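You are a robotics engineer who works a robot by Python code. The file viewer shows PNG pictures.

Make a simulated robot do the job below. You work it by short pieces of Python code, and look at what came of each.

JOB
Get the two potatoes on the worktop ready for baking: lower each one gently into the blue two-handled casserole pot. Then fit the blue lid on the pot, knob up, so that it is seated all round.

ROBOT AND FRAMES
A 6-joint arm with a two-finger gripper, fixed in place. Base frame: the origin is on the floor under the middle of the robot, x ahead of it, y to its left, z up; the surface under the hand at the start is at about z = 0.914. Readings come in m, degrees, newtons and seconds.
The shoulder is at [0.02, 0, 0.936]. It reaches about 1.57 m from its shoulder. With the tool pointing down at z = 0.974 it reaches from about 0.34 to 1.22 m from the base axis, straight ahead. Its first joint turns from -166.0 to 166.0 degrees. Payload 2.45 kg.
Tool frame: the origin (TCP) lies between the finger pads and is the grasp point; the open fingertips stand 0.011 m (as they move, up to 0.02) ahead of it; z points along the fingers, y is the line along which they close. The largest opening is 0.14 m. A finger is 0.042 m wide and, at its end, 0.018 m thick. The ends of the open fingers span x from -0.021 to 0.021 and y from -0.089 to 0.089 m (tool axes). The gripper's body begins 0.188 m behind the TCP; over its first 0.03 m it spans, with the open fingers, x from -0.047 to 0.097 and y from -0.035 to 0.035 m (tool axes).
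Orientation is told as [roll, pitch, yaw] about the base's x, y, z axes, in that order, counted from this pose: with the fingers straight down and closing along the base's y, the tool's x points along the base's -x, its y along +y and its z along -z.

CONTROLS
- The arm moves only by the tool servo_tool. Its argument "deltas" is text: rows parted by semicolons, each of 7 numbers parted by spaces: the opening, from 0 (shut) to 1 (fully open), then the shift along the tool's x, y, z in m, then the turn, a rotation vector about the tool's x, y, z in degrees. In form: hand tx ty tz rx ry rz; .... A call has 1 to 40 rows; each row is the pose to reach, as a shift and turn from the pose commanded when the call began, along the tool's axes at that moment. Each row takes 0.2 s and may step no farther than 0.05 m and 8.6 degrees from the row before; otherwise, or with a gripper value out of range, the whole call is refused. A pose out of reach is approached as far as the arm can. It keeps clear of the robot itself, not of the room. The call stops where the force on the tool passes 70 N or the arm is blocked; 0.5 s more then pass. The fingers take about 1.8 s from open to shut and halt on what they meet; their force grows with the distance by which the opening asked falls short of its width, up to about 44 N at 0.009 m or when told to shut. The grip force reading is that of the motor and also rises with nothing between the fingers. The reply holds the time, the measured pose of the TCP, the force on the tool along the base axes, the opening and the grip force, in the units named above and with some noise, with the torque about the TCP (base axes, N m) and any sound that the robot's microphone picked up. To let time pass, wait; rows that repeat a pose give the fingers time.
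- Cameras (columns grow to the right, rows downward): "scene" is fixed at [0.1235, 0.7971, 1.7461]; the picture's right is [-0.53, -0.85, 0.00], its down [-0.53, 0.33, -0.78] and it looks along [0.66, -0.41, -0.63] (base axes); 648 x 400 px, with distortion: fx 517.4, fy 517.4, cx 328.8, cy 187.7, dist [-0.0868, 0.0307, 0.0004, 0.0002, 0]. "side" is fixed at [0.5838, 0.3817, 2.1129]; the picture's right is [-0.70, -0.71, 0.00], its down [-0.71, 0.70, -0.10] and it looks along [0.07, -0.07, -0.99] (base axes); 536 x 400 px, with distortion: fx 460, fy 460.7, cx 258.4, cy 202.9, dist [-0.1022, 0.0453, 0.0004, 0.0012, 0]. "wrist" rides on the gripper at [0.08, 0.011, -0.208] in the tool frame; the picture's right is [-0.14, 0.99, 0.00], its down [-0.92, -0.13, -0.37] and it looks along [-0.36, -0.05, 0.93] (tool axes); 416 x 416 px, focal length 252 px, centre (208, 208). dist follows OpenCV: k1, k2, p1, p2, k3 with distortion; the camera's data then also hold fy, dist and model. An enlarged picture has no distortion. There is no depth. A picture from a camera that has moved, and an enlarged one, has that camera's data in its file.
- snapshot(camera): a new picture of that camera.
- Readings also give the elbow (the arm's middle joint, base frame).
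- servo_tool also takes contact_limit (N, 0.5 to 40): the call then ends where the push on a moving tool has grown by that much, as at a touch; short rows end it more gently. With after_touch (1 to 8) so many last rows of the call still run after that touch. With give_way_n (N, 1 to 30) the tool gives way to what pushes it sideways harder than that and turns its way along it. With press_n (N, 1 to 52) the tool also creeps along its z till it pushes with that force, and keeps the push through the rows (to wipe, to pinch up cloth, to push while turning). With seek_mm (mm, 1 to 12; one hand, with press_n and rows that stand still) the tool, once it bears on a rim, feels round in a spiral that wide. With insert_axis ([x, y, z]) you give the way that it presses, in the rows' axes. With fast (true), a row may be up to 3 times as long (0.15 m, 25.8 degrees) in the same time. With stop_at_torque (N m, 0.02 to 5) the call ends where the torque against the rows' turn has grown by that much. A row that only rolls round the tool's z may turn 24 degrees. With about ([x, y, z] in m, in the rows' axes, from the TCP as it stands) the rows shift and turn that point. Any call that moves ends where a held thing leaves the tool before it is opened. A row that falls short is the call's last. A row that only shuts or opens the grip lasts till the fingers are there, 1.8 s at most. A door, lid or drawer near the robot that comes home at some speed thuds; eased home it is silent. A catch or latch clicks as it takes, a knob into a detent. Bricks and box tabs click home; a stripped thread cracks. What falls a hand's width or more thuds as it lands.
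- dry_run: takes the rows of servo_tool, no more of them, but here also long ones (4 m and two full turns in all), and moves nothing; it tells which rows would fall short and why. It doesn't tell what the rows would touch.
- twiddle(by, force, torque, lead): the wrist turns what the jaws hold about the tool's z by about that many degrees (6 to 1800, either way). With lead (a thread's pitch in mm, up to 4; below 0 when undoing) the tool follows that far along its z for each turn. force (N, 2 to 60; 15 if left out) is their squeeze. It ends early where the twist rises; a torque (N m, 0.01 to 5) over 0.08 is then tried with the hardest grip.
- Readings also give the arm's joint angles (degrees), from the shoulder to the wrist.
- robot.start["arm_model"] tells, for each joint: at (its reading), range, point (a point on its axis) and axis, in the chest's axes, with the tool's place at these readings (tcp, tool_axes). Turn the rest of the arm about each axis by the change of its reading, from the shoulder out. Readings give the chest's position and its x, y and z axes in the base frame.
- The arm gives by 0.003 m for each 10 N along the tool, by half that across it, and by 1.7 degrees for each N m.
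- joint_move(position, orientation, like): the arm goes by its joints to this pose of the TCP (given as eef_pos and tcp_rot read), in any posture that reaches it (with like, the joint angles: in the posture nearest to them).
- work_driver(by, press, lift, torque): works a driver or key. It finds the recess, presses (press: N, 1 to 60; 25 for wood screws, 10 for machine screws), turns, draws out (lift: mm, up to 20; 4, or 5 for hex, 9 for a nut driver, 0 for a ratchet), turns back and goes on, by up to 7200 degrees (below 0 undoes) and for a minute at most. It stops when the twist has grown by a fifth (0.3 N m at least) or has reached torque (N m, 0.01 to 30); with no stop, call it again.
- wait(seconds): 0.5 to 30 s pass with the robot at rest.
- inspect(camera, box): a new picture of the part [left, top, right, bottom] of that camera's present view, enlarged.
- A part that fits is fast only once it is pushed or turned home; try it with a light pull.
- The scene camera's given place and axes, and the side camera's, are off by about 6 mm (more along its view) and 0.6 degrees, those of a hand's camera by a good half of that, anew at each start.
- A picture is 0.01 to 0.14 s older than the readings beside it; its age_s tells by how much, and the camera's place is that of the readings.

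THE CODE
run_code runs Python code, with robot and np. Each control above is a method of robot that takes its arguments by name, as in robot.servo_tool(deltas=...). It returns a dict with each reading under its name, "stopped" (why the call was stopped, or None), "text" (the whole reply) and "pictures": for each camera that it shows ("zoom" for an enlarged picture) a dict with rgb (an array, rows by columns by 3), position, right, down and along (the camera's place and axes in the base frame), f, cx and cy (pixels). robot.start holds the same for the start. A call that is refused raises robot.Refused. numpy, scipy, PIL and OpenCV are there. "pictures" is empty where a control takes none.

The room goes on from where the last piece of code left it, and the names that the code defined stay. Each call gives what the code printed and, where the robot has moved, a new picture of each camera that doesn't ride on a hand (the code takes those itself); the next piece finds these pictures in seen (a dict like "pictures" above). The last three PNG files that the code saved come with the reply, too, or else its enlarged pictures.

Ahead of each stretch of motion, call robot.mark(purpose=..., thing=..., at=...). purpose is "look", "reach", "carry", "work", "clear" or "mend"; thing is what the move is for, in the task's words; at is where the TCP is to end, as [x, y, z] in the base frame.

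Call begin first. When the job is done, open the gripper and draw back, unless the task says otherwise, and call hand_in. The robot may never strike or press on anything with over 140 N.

Request:
begin()

```text
The code runs in /workdir/runs/start0.
time: 0.0
eef_pos: [0.7333, 0.3593, 1.2612]
tcp_rot: [0.0, 0.0, 0.0]
ft_force: [0.5, -0.6, 0.5]
wrist_torque: [-0.02, -0.02, 0.02]
opening: 0.1399
grasp_force: 0.0
joint angles: [-26.9, 16.7, 0.0, 79.6, 0.0, 83.7, 26.9]
elbow: [0.2409, 0.1132, 1.5929]
chest position: [-0.0015, -0.0, 0.9357]
chest axes: [[1.0, -0.0004, -0.0001], [0.0004, 1.0, -0.0001], [0.0001, 0.0001, 1.0]]
at 0 s; pictures: scene, side
```

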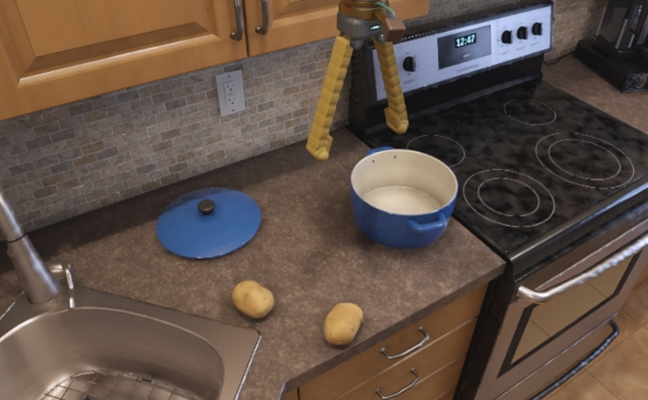

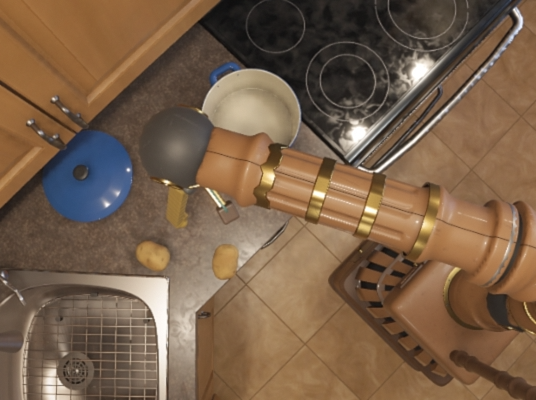

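```python
import json
from PIL import Image
s=robot.start
for k,v in s.items():
    if k!='pictures': print(k, v)
for k,p in s['pictures'].items():
    print(k,{a:b for a,b in p.items() if a!='rgb'})
w=robot.snapshot(camera='wrist')
print({a:b for a,b in w['pictures']['wrist'].items() if a!='rgb'})
Image.fromarray(w['pictures']['wrist']['rgb']).resize((832,832),Image.LANCZOS).save('w0.png')
Image.fromarray(s['pictures']['scene']['rgb']).resize((1296,800),Image.LANCZOS).save('sc0.png')
Image.fromarray(s['pictures']['side']['rgb']).resize((1072,800),Image.LANCZOS).save('si0.png')
```

```text
stopped None
text time: 0.0
eef_pos: [0.7333, 0.3593, 1.2612]
tcp_rot: [0.0, 0.0, 0.0]
ft_force: [0.5, -0.6, 0.5]
wrist_torque: [-0.02, -0.02, 0.02]
opening: 0.1399
grasp_force: 0.0
joint angles: [-26.9, 16.7, 0.0, 79.6, 0.0, 83.7, 26.9]
elbow: [0.2409, 0.1132, 1.5929]
chest position: [-0.0015, -0.0, 0.9357]
chest axes: [[1.0, -0.0004, -0.0001], [0.0004, 1.0, -0.0001], [0.0001, 0.0001, 1.0]]
time 0.0
eef_pos [0.7333, 0.3593, 1.2612]
tcp_rot [0.0, 0.0, 0.0]
ft_force [0.5, -0.6, 0.5]
wrist_torque [-0.02, -0.02, 0.02]
opening 0.1399
grasp_force 0.0
joint angles [-26.9, 16.7, 0.0, 79.6, 0.0, 83.7, 26.9]
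elbow [0.2409, 0.1132, 1.5929]
chest position [-0.0015, -0.0, 0.9357]
chest axes [[1.0, -0.0004, -0.0001], [0.0004, 1.0, -0.0001], [0.0001, 0.0001, 1.0]]
arm_model {'at': [-26.85, 16.72, 0.0, 79.58, 0.0, 83.69, 26.87], 'range': [[-164.0, 164.0], [-84.0, 118.0], [0.0, 0.0], [2.0, 147.0], [-164.0, 164.0], [-115.0, 115.0], [-172.0, 172.0]], 'point': [[0.0199, 0.0, -0.2169], [0.0199, -0.0001, 0.0003], [0.0738, 0.0272, 0.2014], [0.2407, 0.1117, 0.6568], [0.4015, 0.1931, 0.6853], [0.7331, 0.361, 0.6443], [0.7331, 0.361, 0.5743]], 'axis': [[0.0001, 0.0001, -1.0], [-0.4517, 0.8922, 0.0], [0.0, 0.0, 0.0], [-0.4517, 0.8922, 0.0], [0.8868, 0.4489, -0.1098], [-0.4517, 0.8922, 0.0], [0.0001, 0.0, -1.0]], 'slides': [False, False, False, False, False, False, False], 'tcp': [0.7332, 0.361, 0.3243], 'tool_axes': [[-1.0, 0.0004, -0.0001], [0.0004, 1.0, 0.0], [0.0001, 0.0, -1.0]]}
scene {'position': array([0.1235, 0.7971, 1.7461]), 'right': array([-0.5266, -0.8501,  0.    ]), 'down': array([-0.5331,  0.3302, -0.779 ]), 'along': array([ 0.6622, -0.4102, -0.6271]), 'f': 517.4, 'cx': 328.8, 'cy': 187.7, 'fy': 517.4, 'dist': array([-0.0868,  0.0307,  0.0004,  0.0002,  0.    ]), 'model': 'radial', 'age_s': 0.104}
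wrist {'position': array([0.6542, 0.3731, 1.4667]), 'right': array([ 0.1382,  0.9904, -0.0017]), 'down': array([ 0.9208, -0.1279,  0.3687]), 'along': array([ 0.3649, -0.0526, -0.9296]), 'f': 251.9, 'cx': 208.0, 'cy': 208.0, 'age_s': 0.123}
side {'position': array([0.5838, 0.3817, 2.1129]), 'right': array([-0.7031, -0.7111,  0.    ]), 'down': array([-0.7073,  0.6994, -0.103 ]), 'along': array([ 0.0733, -0.0724, -0.9947]), 'f': 460.0, 'cx': 258.4, 'cy': 202.9, 'fy': 460.7, 'dist': array([-0.1022,  0.0453,  0.0004,  0.0012,  0.    ]), 'model': 'radial', 'age_s': 0.108}
{'position': array([0.6542, 0.3731, 1.4667]), 'right': array([ 0.1382,  0.9904, -0.0017]), 'down': array([ 0.9208, -0.1279,  0.3687]), 'along': array([ 0.3649, -0.0526, -0.9296]), 'f': 251.9, 'cx': 208.0, 'cy': 208.0, 'age_s': 0.123}
at 0 s; pictures: w0.png, sc0.png, si0.png
```

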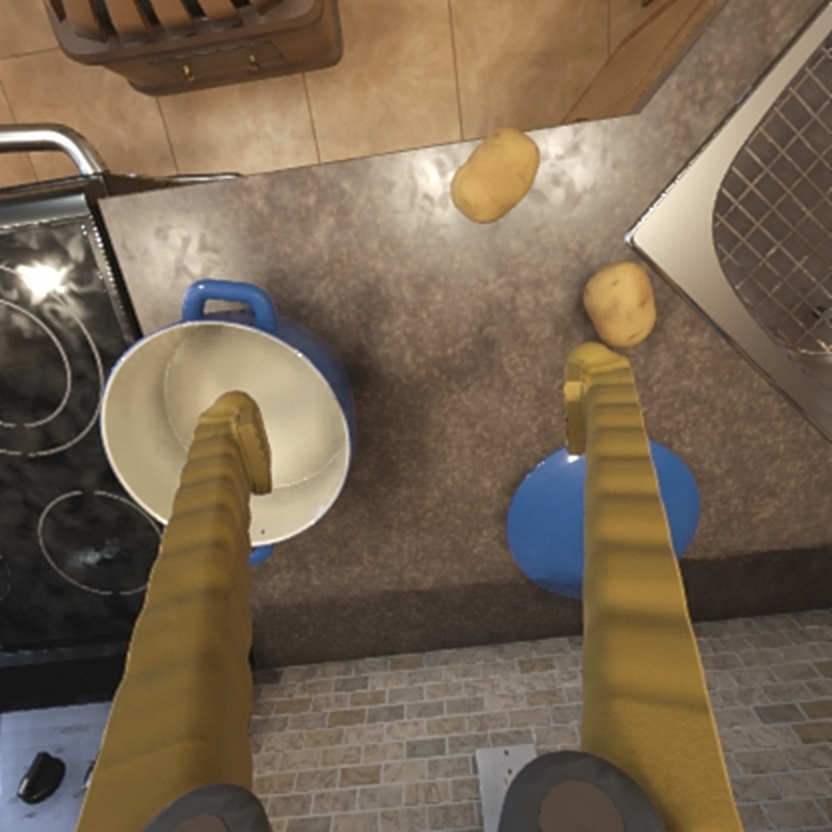

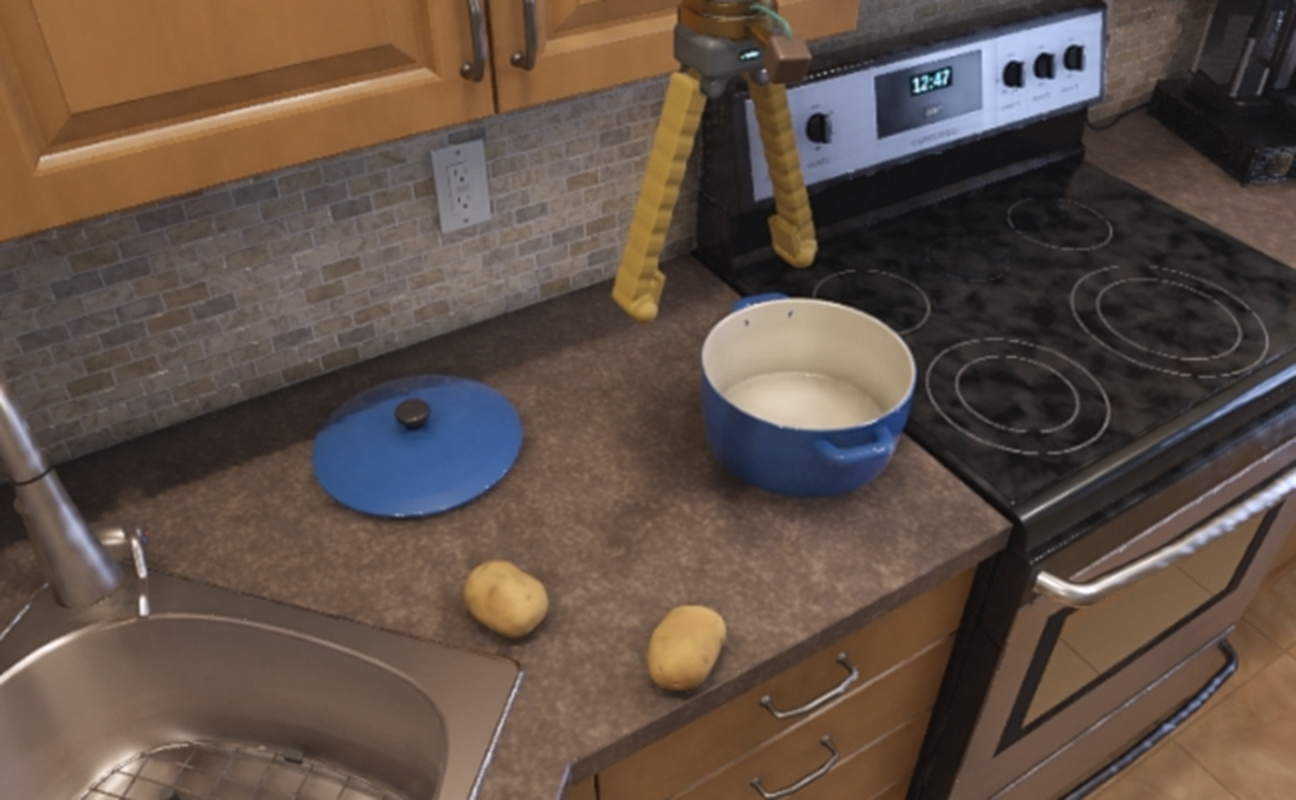

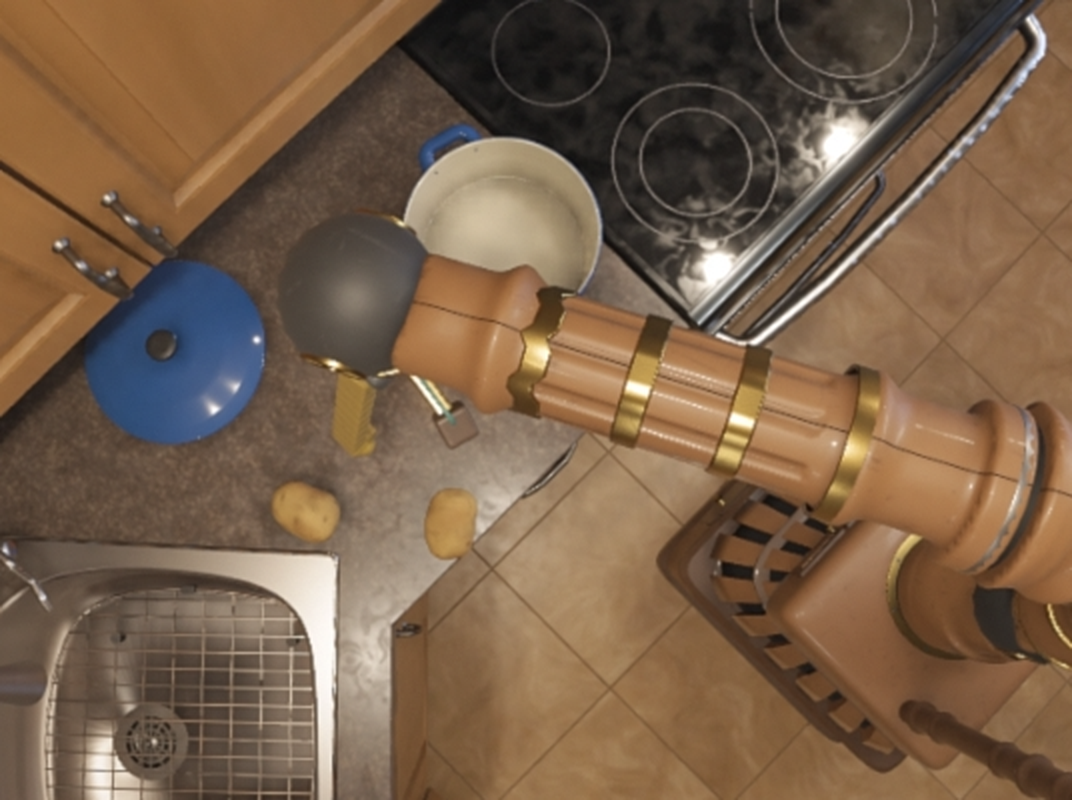

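```python
import cv2
from scipy.spatial.transform import Rotation as Rot
from scipy.optimize import least_squares
def ray(p,u,v):
    fx=p['f'];fy=p.get('fy',fx)
    if p.get('dist') is not None:
        K=np.array([[fx,0,p['cx']],[0,fy,p['cy']],[0,0,1]])
        x,y=cv2.undistortPoints(np.array([[[u,v]]],float),K,np.array(p['dist'],float))[0,0]
    else: x,y=(u-p['cx'])/fx,(v-p['cy'])/fy
    d=x*np.array(p['right'])+y*np.array(p['down'])+np.array(p['along'])
    return np.array(p['position']),d/np.linalg.norm(d)
def onz(p,u,v,z):
    o,d=ray(p,u,v);return o+d*(z-o[2])/d[2]
def proj(p,P):
    P=np.atleast_2d(P)-p['position']
    x=P@p['right']/(P@p['along']);y=P@p['down']/(P@p['along'])
    if p.get('dist') is not None:
        k1,k2,p1,p2,k3=p['dist'];r2=x*x+y*y;g=1+k1*r2+k2*r2**2+k3*r2**3
        x,y=x*g+2*p1*x*y+p2*(r2+2*x*x),y*g+p1*(r2+2*y*y)+2*p2*x*y
    return np.c_[p['cx']+p['f']*x,p['cy']+p.get('fy',p['f'])*y]
def tri(*rs):
    A=np.zeros((3,3));b=np.zeros(3)
    for o,d in rs:
        M=np.eye(3)-np.outer(d,d);A+=M;b+=M@o
    P=np.linalg.solve(A,b)
    return P,[np.linalg.norm(np.cross(P-o,d)) for o,d in rs]
def zoom(cam,box,name):
    z=robot.inspect(camera=cam,box=box)['pictures']['zoom']
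    Image.fromarray(z['rgb']).save(name+'.png')
    print(name,z['rgb'].shape,{a:b for a,b in z.items() if a!='rgb'})
    return z
SC=s['pictures']['scene'];SI=s['pictures']['side'];W0=w['pictures']['wrist']
z_lid_sc=zoom('scene',[145,165,275,275],'a')
z_pot_sc=zoom('scene',[340,130,470,260],'b')
z_pota_sc=zoom('scene',[220,255,380,365],'c')
```

```text
a (398, 648, 3) {'position': array([0.1235, 0.7971, 1.7461]), 'right': array([-0.5266, -0.8501,  0.    ]), 'down': array([-0.5331,  0.3302, -0.779 ]), 'along': array([ 0.6622, -0.4102, -0.6271]), 'f': 1847.9, 'cx': 752.6, 'cy': 81.9, 'age_s': 0.104}
b (398, 648, 3) {'position': array([0.1235, 0.7971, 1.7461]), 'right': array([-0.5266, -0.8501,  0.    ]), 'down': array([-0.5331,  0.3302, -0.779 ]), 'along': array([ 0.6622, -0.4102, -0.6271]), 'f': 1571.1, 'cx': 90.8, 'cy': 176.5, 'age_s': 0.104}
c (398, 648, 3) {'position': array([0.1235, 0.7971, 1.7461]), 'right': array([-0.5266, -0.8501,  0.    ]), 'down': array([-0.5331,  0.3302, -0.779 ]), 'along': array([ 0.6622, -0.4102, -0.6271]), 'f': 1833.2, 'cx': 427.7, 'cy': -238.8, 'age_s': 0.104}
at 0 s; pictures: a.png, b.png, c.png
```

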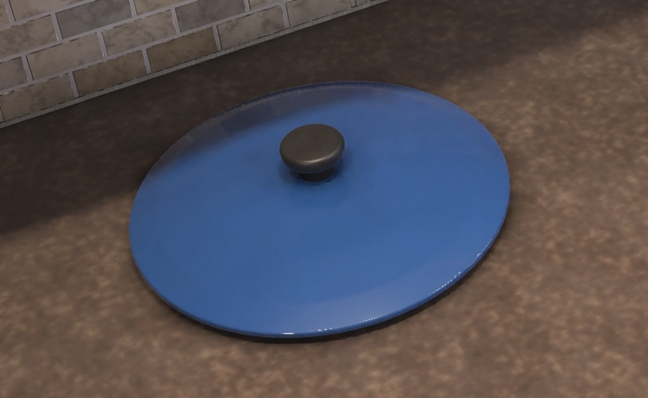

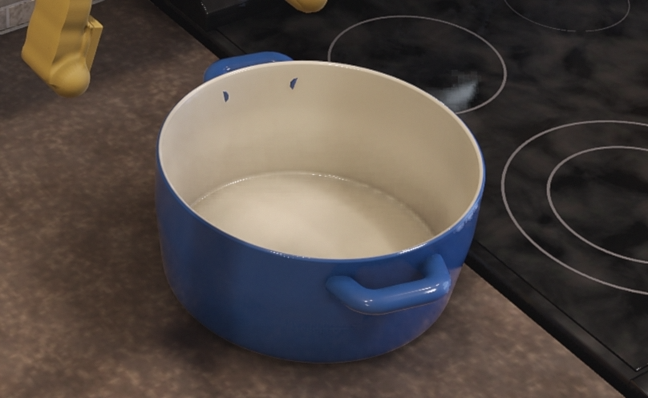

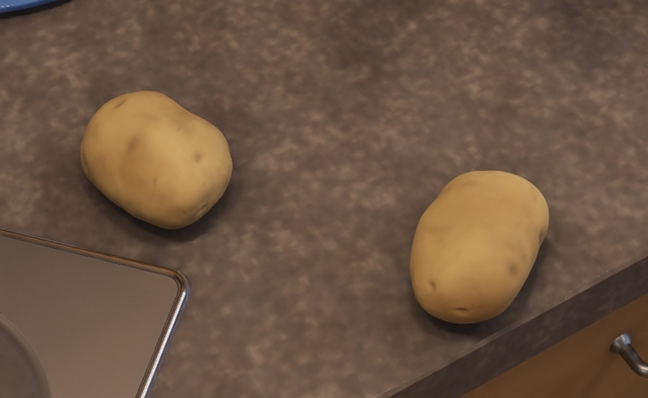

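```python
z_lid_si=zoom('side',[15,85,155,230],'d')
z_pot_si=zoom('side',[190,50,315,175],'e')
z_pota_si=zoom('side',[125,215,250,300],'f')
```

```text
d (396, 536, 3) {'position': array([0.5838, 0.3817, 2.1129]), 'right': array([-0.7031, -0.7111,  0.    ]), 'down': array([-0.7073,  0.6994, -0.103 ]), 'along': array([ 0.0733, -0.0724, -0.9947]), 'f': 1216.6, 'cx': 738.7, 'cy': 322.1, 'age_s': 0.108}
e (396, 536, 3) {'position': array([0.5838, 0.3817, 2.1129]), 'right': array([-0.7031, -0.7111,  0.    ]), 'down': array([-0.7073,  0.6994, -0.103 ]), 'along': array([ 0.0733, -0.0724, -0.9947]), 'f': 1433.5, 'cx': 287.0, 'cy': 482.4, 'age_s': 0.108}
f (396, 536, 3) {'position': array([0.5838, 0.3817, 2.1129]), 'right': array([-0.7031, -0.7111,  0.    ]), 'down': array([-0.7073,  0.6994, -0.103 ]), 'along': array([ 0.0733, -0.0724, -0.9947]), 'f': 1943.5, 'cx': 571.3, 'cy': -35.2, 'age_s': 0.108}
at 0 s; pictures: d.png, e.png, f.png
```

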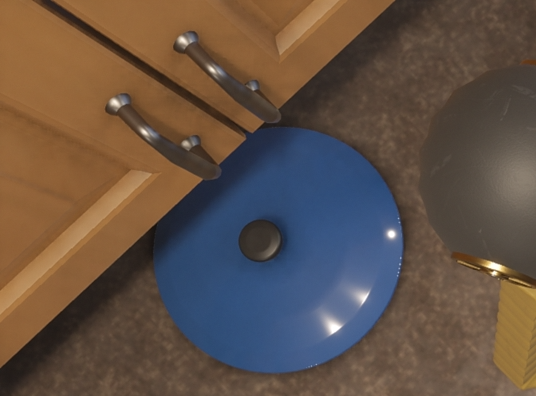

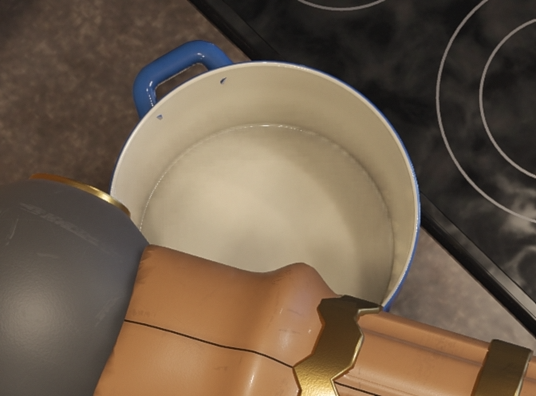

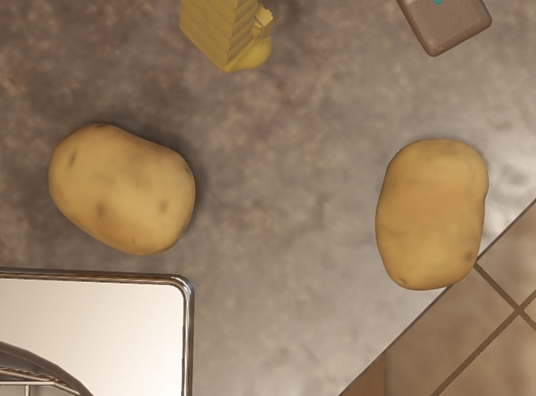

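```python
z_pot_w=zoom('wrist',[40,130,190,290],'g')
z_pota_w=zoom('wrist',[215,50,345,180],'h')
z_cab=zoom('scene',[180,0,340,100],'i')
print('knob top',tri(ray(z_lid_sc,312,143),ray(z_lid_si,259,240)))
print('potA',tri(ray(z_pota_sc,480,247),ray(z_pota_si,432,214),ray(W0,248,88)))
print('potB',tri(ray(z_pota_sc,156,160),ray(z_pota_si,122,189),ray(W0,310,152)))
print('mark1',tri(ray(z_pot_sc,226,96),ray(z_pot_si,160,117)))
print('mark2',tri(ray(z_pot_sc,294,83),ray(z_pot_si,223,81)))
print('sinkcorner',tri(ray(z_pota_sc,186,276),ray(z_pota_si,190,279),ray(W0,313,119.5)))
```

```text
g (416, 416, 3) {'position': array([0.6542, 0.3731, 1.4667]), 'right': array([ 0.1382,  0.9904, -0.0017]), 'down': array([ 0.9208, -0.1279,  0.3687]), 'along': array([ 0.3649, -0.0526, -0.9296]), 'f': 654.9, 'cx': 449.8, 'cy': 202.8, 'age_s': 0.123}
h (416, 416, 3) {'position': array([0.6542, 0.3731, 1.4667]), 'right': array([ 0.1382,  0.9904, -0.0017]), 'down': array([ 0.9208, -0.1279,  0.3687]), 'along': array([ 0.3649, -0.0526, -0.9296]), 'f': 806.0, 'cx': -22.4, 'cy': 505.6, 'age_s': 0.123}
i (398, 648, 3) {'position': array([0.1235, 0.7971, 1.7461]), 'right': array([-0.5266, -0.8501,  0.    ]), 'down': array([-0.5331,  0.3302, -0.779 ]), 'along': array([ 0.6622, -0.4102, -0.6271]), 'f': 1992.1, 'cx': 594.0, 'cy': 736.1, 'age_s': 0.104}
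knob top (array([1.04319384, 0.56524712, 0.96875872]), [np.float64(0.003119138196223125), np.float64(0.003119138196223224)])
potA (array([0.62494865, 0.45710323, 0.92219862]), [np.float64(0.003240584587327023), np.float64(0.0056428940215614365), np.float64(0.004430250352143223)])
potB (array([0.76806635, 0.57972713, 0.92358279]), [np.float64(0.0018727362769124056), np.float64(0.006285197505182321), np.float64(0.004774460753260537)])
mark1 (array([0.94468681, 0.16352577, 0.99974104]), [np.float64(0.003284254727999347), np.float64(0.0032842547279994063)])
mark2 (array([0.93003715, 0.10642875, 1.00010835]), [np.float64(0.003794362895884243), np.float64(0.003794362895884291)])
sinkcorner (array([0.70373568, 0.59307163, 0.90133516]), [np.float64(0.00124034940205028), np.float64(0.005897769560920317), np.float64(0.004929932653228061)])
at 0 s; pictures: g.png, h.png, i.png
```

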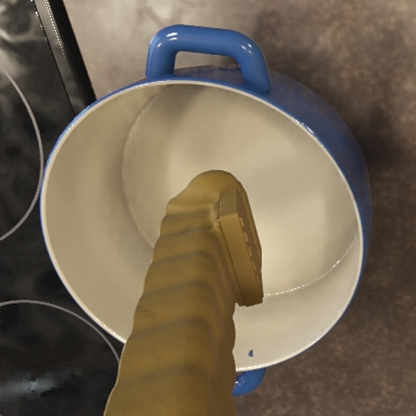

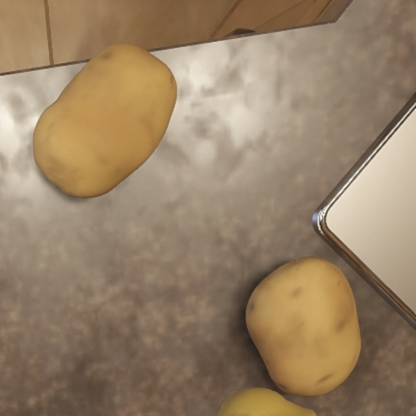

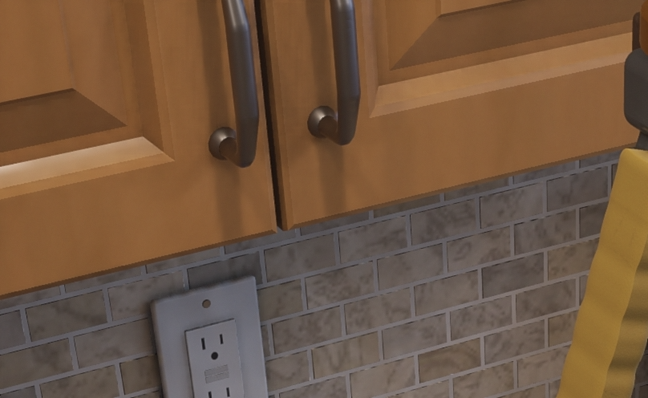

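```python
zc_sc=zoom('scene',[230,320,330,400],'a')
zc_si=zoom('side',[150,260,230,340],'b')
zf_sc=zoom('scene',[295,90,425,170],'c')
```

```text
a (398, 648, 3) {'position': array([0.1235, 0.7971, 1.7461]), 'right': array([-0.5266, -0.8501,  0.    ]), 'down': array([-0.5331,  0.3302, -0.779 ]), 'along': array([ 0.6622, -0.4102, -0.6271]), 'f': 2483.2, 'cx': 562.3, 'cy': -638.2, 'age_s': 0.104}
b (396, 536, 3) {'position': array([0.5838, 0.3817, 2.1129]), 'right': array([-0.7031, -0.7111,  0.    ]), 'down': array([-0.7073,  0.6994, -0.103 ]), 'along': array([ 0.0733, -0.0724, -0.9947]), 'f': 2225.3, 'cx': 603.1, 'cy': -276.6, 'age_s': 0.108}
c (398, 648, 3) {'position': array([0.1235, 0.7971, 1.7461]), 'right': array([-0.5266, -0.8501,  0.    ]), 'down': array([-0.5331,  0.3302, -0.779 ]), 'along': array([ 0.6622, -0.4102, -0.6271]), 'f': 2555.0, 'cx': 168.8, 'cy': 485.3, 'age_s': 0.104}
at 0 s; pictures: a.png, b.png, c.png
```

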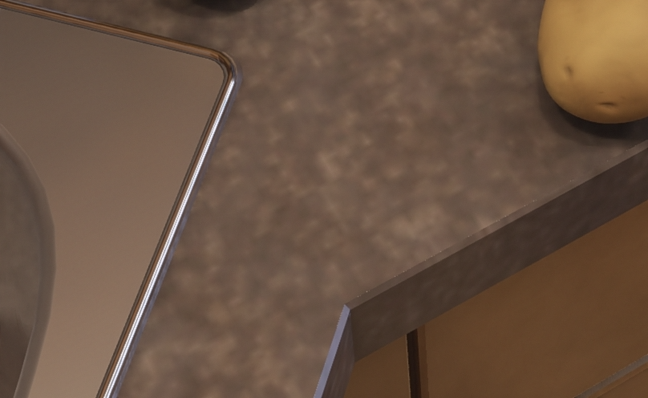

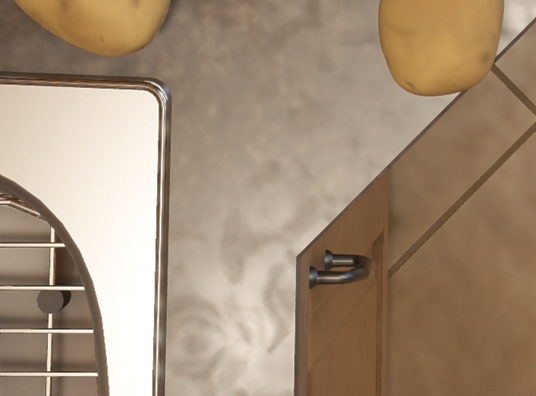

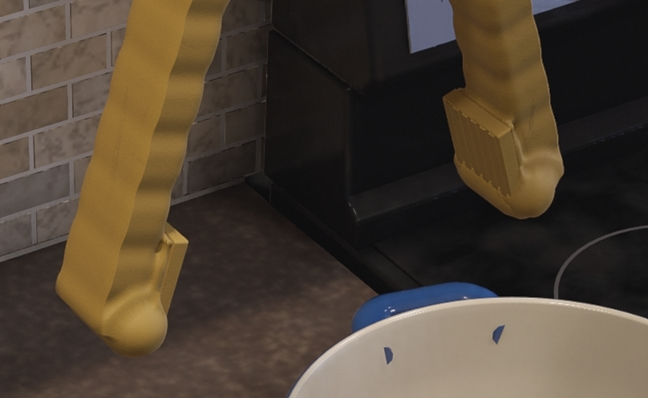

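```python
zs_sc=zoom('scene',[440,150,580,290],'d')
zs_si=zoom('side',[290,30,410,180],'e')
zs_w=zoom('wrist',[0,60,130,240],'f')
```

```text
d (398, 648, 3) {'position': array([0.1235, 0.7971, 1.7461]), 'right': array([-0.5266, -0.8501,  0.    ]), 'down': array([-0.5331,  0.3302, -0.779 ]), 'along': array([ 0.6622, -0.4102, -0.6271]), 'f': 1438.3, 'cx': -188.2, 'cy': 107.0, 'age_s': 0.104}
e (396, 536, 3) {'position': array([0.5838, 0.3817, 2.1129]), 'right': array([-0.7031, -0.7111,  0.    ]), 'down': array([-0.7073,  0.6994, -0.103 ]), 'along': array([ 0.0733, -0.0724, -0.9947]), 'f': 1182.8, 'cx': 27.8, 'cy': 454.4, 'age_s': 0.108}
f (416, 416, 3) {'position': array([0.6542, 0.3731, 1.4667]), 'right': array([ 0.1382,  0.9904, -0.0017]), 'down': array([ 0.9208, -0.1279,  0.3687]), 'along': array([ 0.3649, -0.0526, -0.9296]), 'f': 582.1, 'cx': 480.7, 'cy': 342.0, 'age_s': 0.123}
at 0 s; pictures: d.png, e.png, f.png
```

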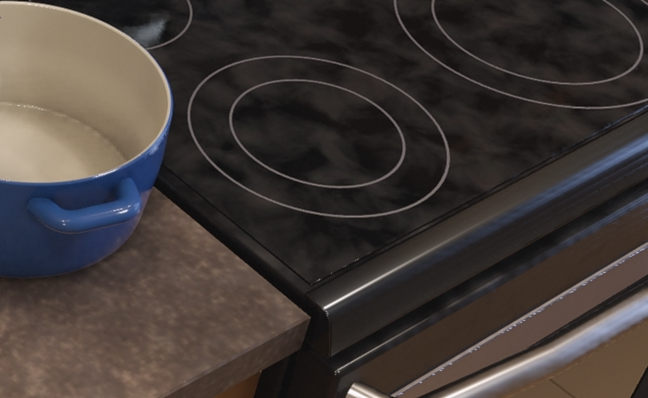

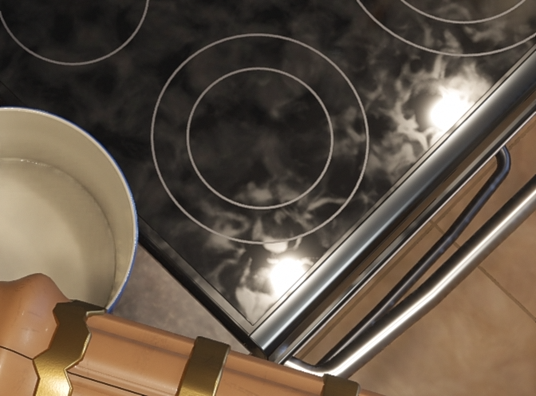

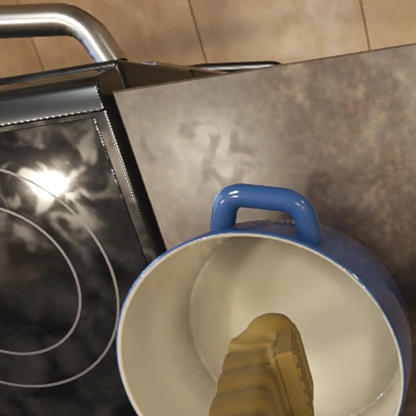

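```python
def corr(p,e):
    R=np.array([p['right'],p['down'],p['along']]).T
    R2=R@Rot.from_rotvec(e[3:]).as_matrix()
    q=dict(p);q['position']=np.array(p['position'])+R@e[:3]
    q['right'],q['down'],q['along']=R2.T
    return q
pts={
'sink':[('sc',zc_sc,233,62),('si',zc_si,163,85),('w',z_pota_w,317,220)],
'cin':[('sc',zc_sc,347,305),('si',zc_si,297,257),('w',z_pota_w,335,21)],
'cout':[('sc',zs_sc,309,318),('w',zs_w,114,93)],
'glass':[('sc',zs_sc,312,285),('si',zs_si,253,324),('w',zs_w,93,118)],
'b1':[('sc',z_pota_sc,120,104),('si',z_pota_si,72,158),('w',z_pota_w,326,378)],
'b2':[('sc',z_pota_sc,133,143),('si',z_pota_si,101,209),('w',z_pota_w,340,325)],
'b3':[('sc',z_pota_sc,197,156),('si',z_pota_si,163,207),('w',z_pota_w,297,292)],
'a1':[('sc',z_pota_sc,433,286),('si',z_pota_si,403,281),('w',z_pota_w,173,83)],
'm1':[('sc',z_pot_sc,226,96),('si',z_pot_si,160,117),('w',z_pot_w,251,353)],
'm2':[('sc',z_pot_sc,294,83),('si',z_pot_si,223,81)],
'knob':[('sc',z_lid_sc,312,143),('si',z_lid_si,259,240)],
'h1':[('sc',z_cab,222,143),('si',z_lid_si,190,144)],
'h2':[('sc',z_cab,321,121),('si',z_lid_si,253,88)],
'cabgap':[('sc',z_cab,281,231),('si',z_lid_si,247,136)],
}
circ={
'potrim':[('sc',z_pot_sc,[(158,150),(170,112),(200,86),(250,66),(300,61),(350,65),(400,81),(440,102),(470,131),(485,175),(470,215),(430,243),(380,256),(320,260),(260,248),(210,222),(175,192)]),
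          ('si',z_pot_si,[(111,190),(125,146),(160,100),(210,71),(265,61),(320,71),(370,102),(404,148),(420,210),(410,266),(390,302)]),
          ('w',z_pot_w,[(40,208),(53,150),(90,105),(140,82),(190,78),(250,92),(300,125),(345,175),(364,235),(352,295),(320,339),(270,365),(110,333),(66,285)])],
'lidrim':[('sc',z_lid_sc,[(129,228),(145,178),(190,132),(260,98),(345,81),(420,91),(480,122),(510,180),(494,240),(440,291),(370,322),(290,335),(220,326),(160,293)]),
          ('si',z_lid_si,[(290,127),(340,142),(380,177),(403,240),(390,299),(350,349),(280,373),(220,359),(175,322),(154,262)])],
'ring':[('sc',zs_sc,[(189,108),(285,56),(449,160),(350,216)]),
        ('si',zs_si,[(152,138),(260,35),(368,140),(260,242)]),
        ('w',zs_w,[(0,170),(118,305),(30,386)])],
}
pn=list(pts);cn=list(circ)
def unpack(x):
    E={'sc':x[0:6],'si':x[6:12],'w':x[12:18]}
    P={n:x[18+3*i:21+3*i] for i,n in enumerate(pn)}
    o=18+3*len(pn)
    C={n:x[o+4*i:o+4*i+4] for i,n in enumerate(cn)}
    return E,P,C
def res(x):
    E,P,C=unpack(x);r=[]
    for k,sg in (('sc',1),('si',1),('w',.55)):
        r+=list(E[k][:3]/(sg*np.array([.004,.004,.007])))+list(E[k][3:]/(sg*np.radians(.4)))
    for n in pn:
        for k,p,u,v in pts[n]:
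            q=corr(p,E[k]);d=np.linalg.norm(P[n]-q['position'])
            r+=list((proj(q,P[n])[0]-[u,v])*d/p['f']/.0012)
    for n in cn:
        c=C[n]
        for k,p,uv in circ[n]:
            q=corr(p,E[k])
            for u,v in uv:
                r.append((np.linalg.norm(onz(q,u,v,c[2])[:2]-c[:2])-c[3])/.0015)
    r+=[(P['cin'][2]-.9135)/.002,(P['cout'][2]-.9135)/.002]
    return np.array(r)
def solve():
    global pn,cn
    pn=list(pts);cn=list(circ)
    x0=np.r_[np.zeros(18),np.concatenate([tri(*[ray(p,u,v) for k,p,u,v in pts[n]])[0] for n in pn]),np.concatenate([c0[n] for n in cn])]
    sol=least_squares(res,x0,loss='soft_l1',x_scale=.01)
    E,P,C=unpack(sol.x)
    print(sol.cost,np.abs(sol.fun).max())
    for k in E:print(k,(E[k][:3]*1000).round(1),np.degrees(E[k][3:]).round(2))
    for k in P:print(k,P[k].round(4))
    for k in C:print(k,C[k].round(4))
    return E,P,C
c0={'potrim':[.83,.16,1.02,.12],'lidrim':[1.03,.56,.92,.12],'ring':[.7,-.1,.92,.1]}
E,P,C=solve()
```

```text
14.49601473096913 3.1138715828639207
sc [-0.3 -1.5  6.9] [ 0.28  0.   -0.37]
si [-1.5 -0.1  1.7] [ 0.27  0.27 -0.  ]
w [ -0.1  -0.5 -12. ] [ 0.1  -0.02  0.02]
sink [0.6999 0.5901 0.9166]
cin [0.586  0.6006 0.914 ]
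cout [0.5875 0.05   0.9122]
glass [0.6059 0.0292 0.9213]
b1 [0.7954 0.5815 0.9571]
b2 [0.761  0.5882 0.9627]
b3 [0.7369 0.5619 0.9606]
a1 [0.6078 0.493  0.9492]
m1 [0.9454 0.161  1.0077]
m2 [0.9308 0.1045 1.0087]
knob [1.0436 0.5598 0.9726]
h1 [0.9457 0.4845 1.3958]
h2 [0.9452 0.4351 1.396 ]
cabgap [0.9474 0.461  1.3482]
potrim [0.8279 0.1599 1.0274 0.1207]
lidrim [1.0427 0.5596 0.9254 0.1225]
ring [ 0.7388 -0.1168  0.9241  0.1122]
at 0 s; pictures: none, as the robot has not moved
```

```python
_res=res
def res(x):
    r=_res(x);r[-2:]*=0.0
    E,P,C=unpack(x); r[-1]=(P['cin'][2]-P['cout'][2])/.001
    return r
E2,P2,C2=solve()
for i in range(3):
    t=robot.snapshot(camera='wrist');print(t.get('eef_pos'),t['pictures']['wrist']['position'])
print(t['text'])
za=zoom('side',[120,80,280,240],'a')
zb=zoom('scene',[300,0,440,100],'b')
```

```text
13.257732460785677 1.4592125879641742
sc [-1.   2.6  3.6] [ 0.15 -0.05 -0.4 ]
si [-1.7 -0.4  0.3] [ 0.41  0.24 -0.01]
w [-0.7 -0.1 -3.3] [ 0.07 -0.08 -0.  ]
sink [0.7044 0.5917 0.9001]
cin [0.5888 0.6024 0.8967]
cout [0.5902 0.0435 0.8964]
glass [0.609  0.0223 0.9053]
b1 [0.8013 0.583  0.9413]
b2 [0.7664 0.5897 0.9471]
b3 [0.7419 0.563  0.9449]
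a1 [0.6109 0.493  0.9336]
m1 [0.9538 0.156  0.9925]
m2 [0.9391 0.0986 0.9935]
knob [1.0536 0.5612 0.9568]
h1 [0.9524 0.485  1.3881]
h2 [0.952  0.4349 1.3882]
cabgap [0.9544 0.4612 1.3398]
potrim [0.8343 0.155  1.0129 0.1225]
lidrim [1.0529 0.561  0.9085 0.1244]
ring [ 0.7441 -0.1263  0.9076  0.114 ]
None [0.6542 0.3731 1.4667]
None [0.6542 0.3731 1.4667]
None [0.6542 0.3731 1.4667]
taken
a (396, 536, 3) {'position': array([0.5838, 0.3817, 2.1129]), 'right': array([-0.7031, -0.7111,  0.    ]), 'down': array([-0.7073,  0.6994, -0.103 ]), 'along': array([ 0.0733, -0.0724, -0.9947]), 'f': 1121.6, 'cx': 413.1, 'cy': 304.4, 'age_s': 0.108}
b (398, 648, 3) {'position': array([0.1235, 0.7971, 1.7461]), 'right': array([-0.5266, -0.8501,  0.    ]), 'down': array([-0.5331,  0.3302, -0.779 ]), 'along': array([ 0.6622, -0.4102, -0.6271]), 'f': 2006.1, 'cx': 161.5, 'cy': 738.8, 'age_s': 0.104}
at 0 s; pictures: a.png, b.png
```

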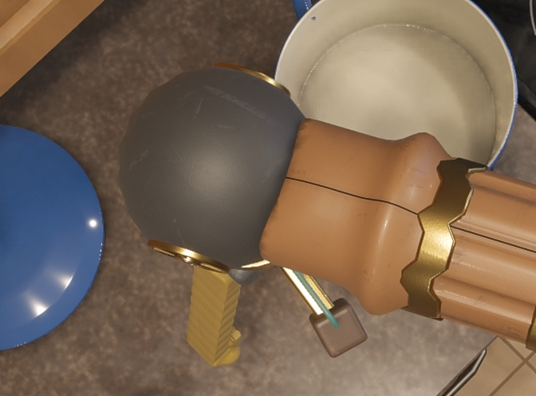

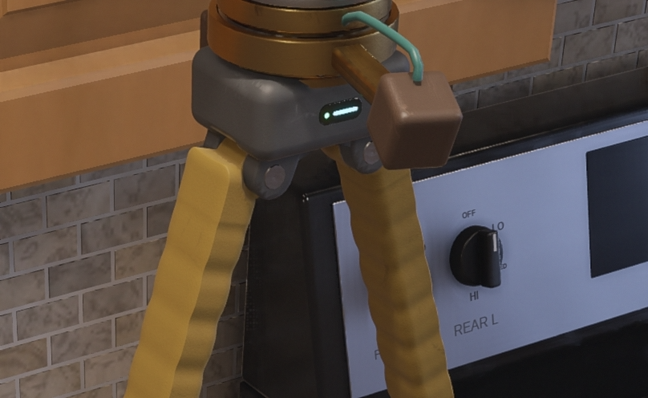

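```python
def seg_potato(p,uv,rad):
    im=np.ascontiguousarray(p['rgb'][:,:,::-1]);m=np.zeros(im.shape[:2],np.uint8)
    cv2.circle(m,tuple(map(int,uv)),int(rad*1.25),int(cv2.GC_PR_BGD),-1)
    cv2.circle(m,tuple(map(int,uv)),int(rad*.8),int(cv2.GC_PR_FGD),-1)
    cv2.circle(m,tuple(map(int,uv)),int(rad*.55),int(cv2.GC_FGD),-1)
    cv2.grabCut(im,m,None,np.zeros((1,65)),np.zeros((1,65)),5,cv2.GC_INIT_WITH_MASK)
    mk=((m==1)|(m==3)).astype(np.uint8)
    mk=cv2.morphologyEx(mk,cv2.MORPH_OPEN,cv2.getStructuringElement(cv2.MORPH_ELLIPSE,(21,21)))
    c=max(cv2.findContours(mk,cv2.RETR_EXTERNAL,cv2.CHAIN_APPROX_NONE)[0],key=cv2.contourArea)
    return c[:,0,:].astype(float)
def outline(p,e,c,z):
    q=corr(p,e);X=np.array([onz(q,u,v,z)[:2] for u,v in c])
    M=cv2.moments((X*1000).astype(np.float32));cen=np.array([M['m10'],M['m01']])/M['m00']/1000
    a=.5*np.arctan2(2*M['mu11'],M['mu20']-M['mu02'])
    L=(X-cen)@[np.cos(a),np.sin(a)];Wd=(X-cen)@[-np.sin(a),np.cos(a)]
    ws=[(np.ptp(X@[-np.sin(t),np.cos(t)]),np.degrees(t)) for t in np.radians(np.arange(-90,90))]
    print(cen.round(4),round(np.degrees(a),1),L.min().round(4),L.max().round(4),Wd.min().round(4),Wd.max().round(4),np.round(min(ws),4))
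    return X
cA_si=seg_potato(z_pota_si,(432,214),78);cB_si=seg_potato(z_pota_si,(122,189),78)
for EE,z in ((E,.94),(E2,.923)):
    XA=outline(z_pota_si,EE['si'],cA_si,z);XB=outline(z_pota_si,EE['si'],cB_si,z)
q=corr(z_pot_si,E2['si'])
for z in (.905,.915,.925):
    print(z,[np.linalg.norm(onz(q,u,v,z)[:2]-C2['potrim'][:2]).round(4) for u,v in [(143,215),(180,155),(260,125),(340,150),(390,225),(392,270)]])
q=corr(SC,E2['sc'])
print('cab right end',onz(q,428,14,P2['cabgap'][2]),'left',onz(q,0,119,P2['cabgap'][2]))
im=z_pota_si['rgb'].copy()
for c in (cA_si,cB_si):cv2.polylines(im,[c.astype(np.int32)],True,(255,0,0),1)
Image.fromarray(im).save('a.png')
# fingertips check
im=zf_sc['rgb'].copy()
for EE,col in ((E,(255,0,0)),(E2,(0,255,0))):
    for sy in(-1,1):
        for d in ([0,.07*sy,0],[.021,.089*sy,-.011],[-.021,.089*sy,-.011]):
            u,v=proj(corr(zf_sc,EE['sc']),np.array(s['eef_pos'])+d)[0];cv2.circle(im,(int(u),int(v)),3,col,-1)
Image.fromarray(im).save('b.png')
```

```text
[0.6243 0.4538] -54.8 -0.0467 0.0455 -0.032 0.0334 [  0.065 -52.   ]
[0.7646 0.5752] 17.0 -0.0448 0.0472 -0.0342 0.0331 [ 0.0665 23.    ]
[0.6277 0.4534] -54.8 -0.0474 0.0462 -0.0325 0.0339 [  0.066 -52.   ]
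[0.7702 0.5768] 17.0 -0.0455 0.0479 -0.0347 0.0336 [ 0.0675 23.    ]
0.905 [np.float64(0.1103), np.float64(0.1117), np.float64(0.1102), np.float64(0.1088), np.float64(0.1093), np.float64(0.1104)]
0.915 [np.float64(0.1086), np.float64(0.1087), np.float64(0.1065), np.float64(0.1057), np.float64(0.108), np.float64(0.1101)]
0.925 [np.float64(0.107), np.float64(0.1057), np.float64(0.1028), np.float64(0.1026), np.float64(0.1068), np.float64(0.1099)]
cab right end [0.96008621 0.0284269  1.33975574] left [0.95944942 0.87914202 1.33975574]
at 0 s; pictures: a.png, b.png
```

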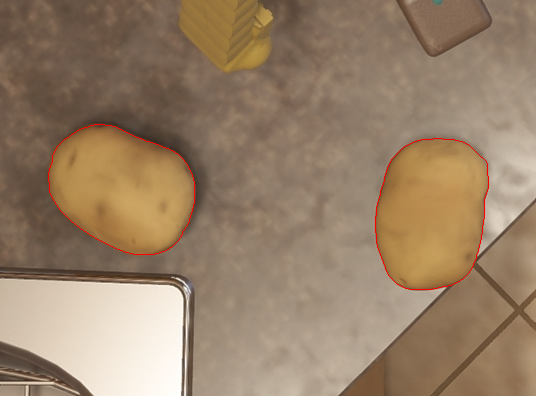

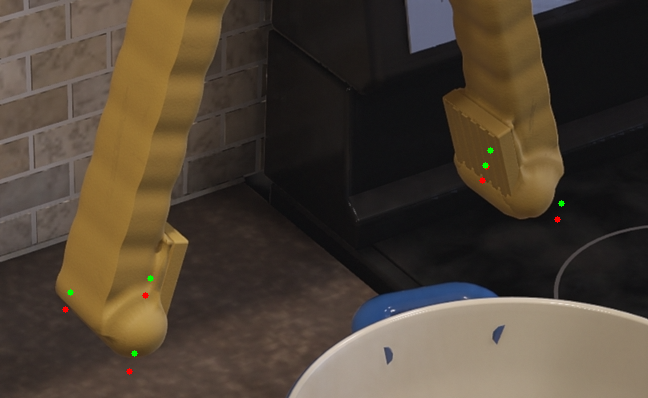

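```python
from scipy.spatial.transform import Slerp
R0=Rot.from_matrix(np.diag([-1.,1,-1]))
def ori(r,p,y): return Rot.from_euler('xyz',[r,p,y],degrees=True)*R0
cmd={'p':np.array(s['eef_pos']),'R':ori(0,0,0),'g':1.0}
def plan(wps,v=.22,wv=45,blend=.05,nmin=3):
    # wps: list of (pos,R,opening m); corners are rounded, speed eased at both ends
    Ps=[cmd['p']]+[np.array(a[0],float) for a in wps];Rs=[cmd['R']]+[a[1] for a in wps];G=[cmd['g']]+[a[2]/.14 for a in wps]
    T=np.r_[0,np.cumsum([max(np.linalg.norm(Ps[i+1]-Ps[i])/v,np.degrees((Rs[i].inv()*Rs[i+1]).magnitude())/wv,1e-3) for i in range(len(wps))])]
    Ps=np.array(Ps);sl=Slerp(T,Rot.concatenate(Rs))
    lin=lambda t:np.array([np.interp(t,T,Ps[:,k]) for k in range(3)])
    def pos(t):
        for i in range(1,len(T)-1):
            b=min(blend/v,(T[i]-T[i-1])/2,(T[i+1]-T[i])/2)
            if abs(t-T[i])<b:
                u=(t-T[i]+b)/(2*b);return (1-u)**2*lin(T[i]-b)+2*u*(1-u)*Ps[i]+u*u*lin(T[i]+b)
        return lin(t)
    n=min(40,max(nmin,int(np.ceil(T[-1]/.2))+3))
    wgt=np.minimum(1,np.minimum(np.arange(1,n+1),np.arange(n,0,-1))/3.5);ts=np.minimum(np.cumsum(wgt)/wgt.sum()*T[-1],T[-1])
    return [(pos(t),sl(t),float(np.interp(t,T,G))) for t in ts]
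def rows(poses):
    Ri=cmd['R'].inv()
    return '; '.join('%.4f %.5f %.5f %.5f %.3f %.3f %.3f'%(g,*Ri.apply(p-cmd['p']),*(Ri*R).as_rotvec(degrees=True)) for p,R,g in poses)
def run(poses,**kw):
    r=robot.servo_tool(deltas=rows(poses),**kw)
    if r['stopped']: cmd.update(p=np.array(r['eef_pos']),R=ori(*r['tcp_rot']),g=poses[-1][2])
    else: cmd.update(p=poses[-1][0],R=poses[-1][1],g=poses[-1][2])
    print(r['text'].split('chest position')[0],'| stopped:',r['stopped'],'| cmd',cmd['p'].round(4)); 
    tail=r['text'].split('chest axes')[-1].split('\n')[1:]
    if tail:print(tail)
    return r
RA=ori(0,0,-53)
pl=plan([([.628,.452,1.07],RA,.105),([.626,.4535,1.005],RA,.105)])
print(len(pl),robot.dry_run(deltas=rows(pl))['text'])
robot.mark(purpose='reach',thing='first potato',at=[.626,.4535,.93])
r=run(pl)
W1=robot.snapshot(camera='wrist')['pictures']['wrist']
Image.fromarray(W1['rgb']).resize((832,832),Image.LANCZOS).save('w1.png')
print({a:b for a,b in W1.items() if a!='rgb'})
```

```text
11 every row is in reach
time: 2.6
eef_pos: [0.6267, 0.4563, 1.0051]
tcp_rot: [-0.1, 0.1, -53.0]
ft_force: [-0.2, 0.1, -0.4]
wrist_torque: [0.0, 0.0, 0.0]
opening: 0.1051
grasp_force: 0.0
joint angles: [-36.9, 18.9, 0.0, 104.1, 0.1, 57.1, 89.8]
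elbow: [0.2372, 0.1633, 1.5843]
joints allow a turn about the tool's z of: [80.0, -260.0]
 | stopped: None | cmd [0.626  0.4535 1.005 ]
{'position': array([0.5897, 0.5271, 1.2122]), 'right': array([ 0.8731,  0.4875, -0.0015]), 'down': array([ 0.4539, -0.812 ,  0.3669]), 'along': array([ 0.1776, -0.321 , -0.9303]), 'f': 251.9, 'cx': 208.0, 'cy': 208.0, 'age_s': 0.119}
at 3 s; pictures: scene, side, w1.png
```

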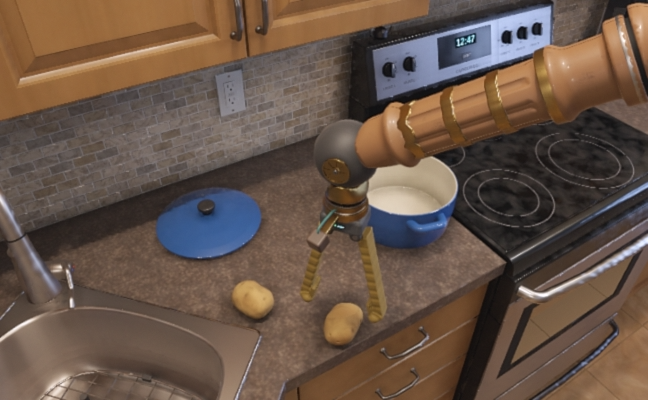

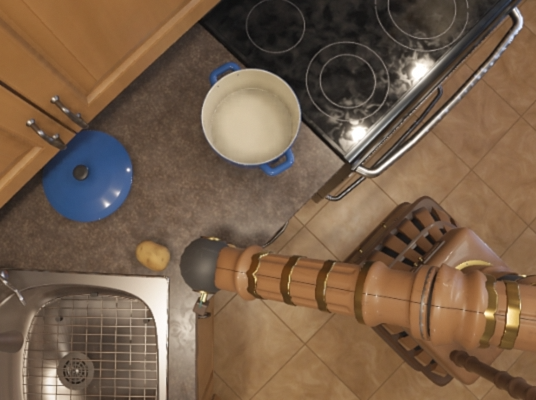

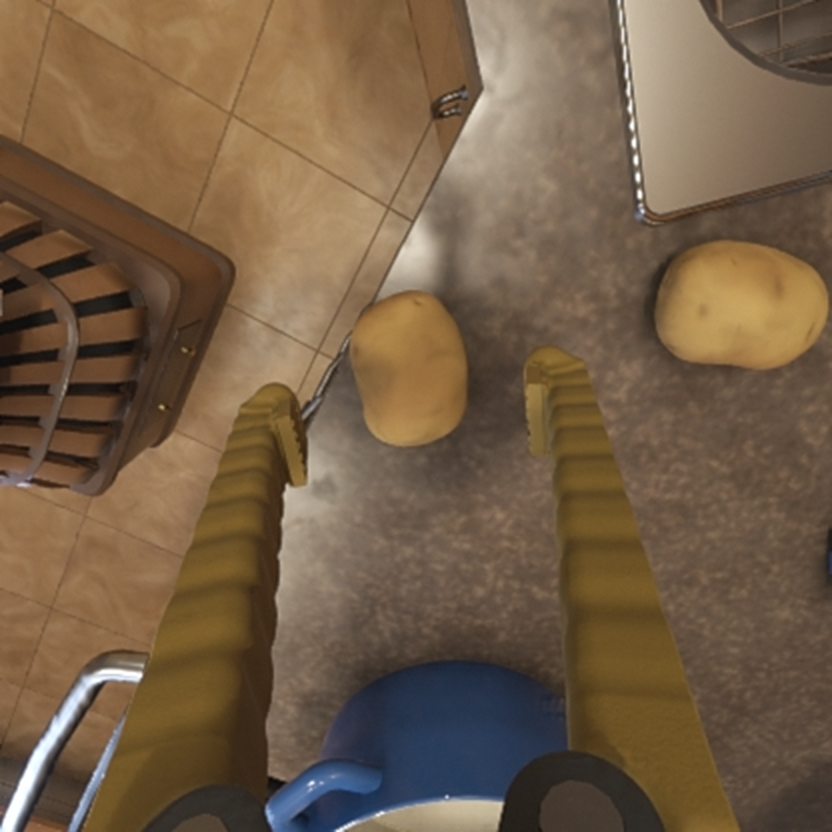

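```python
z1a=zoom('wrist',[216,0,416,200],'a')
z1b=zoom('wrist',[155,130,255,230],'b')
z_pot_si2=zoom('side',[190,55,315,180],'c')
```

```text
a (416, 416, 3) {'position': array([0.5897, 0.5271, 1.2122]), 'right': array([ 0.8731,  0.4875, -0.0015]), 'down': array([ 0.4539, -0.812 ,  0.3669]), 'along': array([ 0.1776, -0.321 , -0.9303]), 'f': 523.9, 'cx': -16.6, 'cy': 432.6, 'age_s': 0.119}
b (416, 416, 3) {'position': array([0.5897, 0.5271, 1.2122]), 'right': array([ 0.8731,  0.4875, -0.0015]), 'down': array([ 0.4539, -0.812 ,  0.3669]), 'along': array([ 0.1776, -0.321 , -0.9303]), 'f': 1047.8, 'cx': 220.5, 'cy': 324.5, 'age_s': 0.119}
c (396, 536, 3) {'position': array([0.5838, 0.3817, 2.1129]), 'right': array([-0.7031, -0.7111,  0.    ]), 'down': array([-0.7073,  0.6994, -0.103 ]), 'along': array([ 0.0733, -0.0724, -0.9947]), 'f': 1435.5, 'cx': 286.9, 'cy': 467.0, 'age_s': 0.104}
at 3 s; pictures: a.png, b.png, c.png
```

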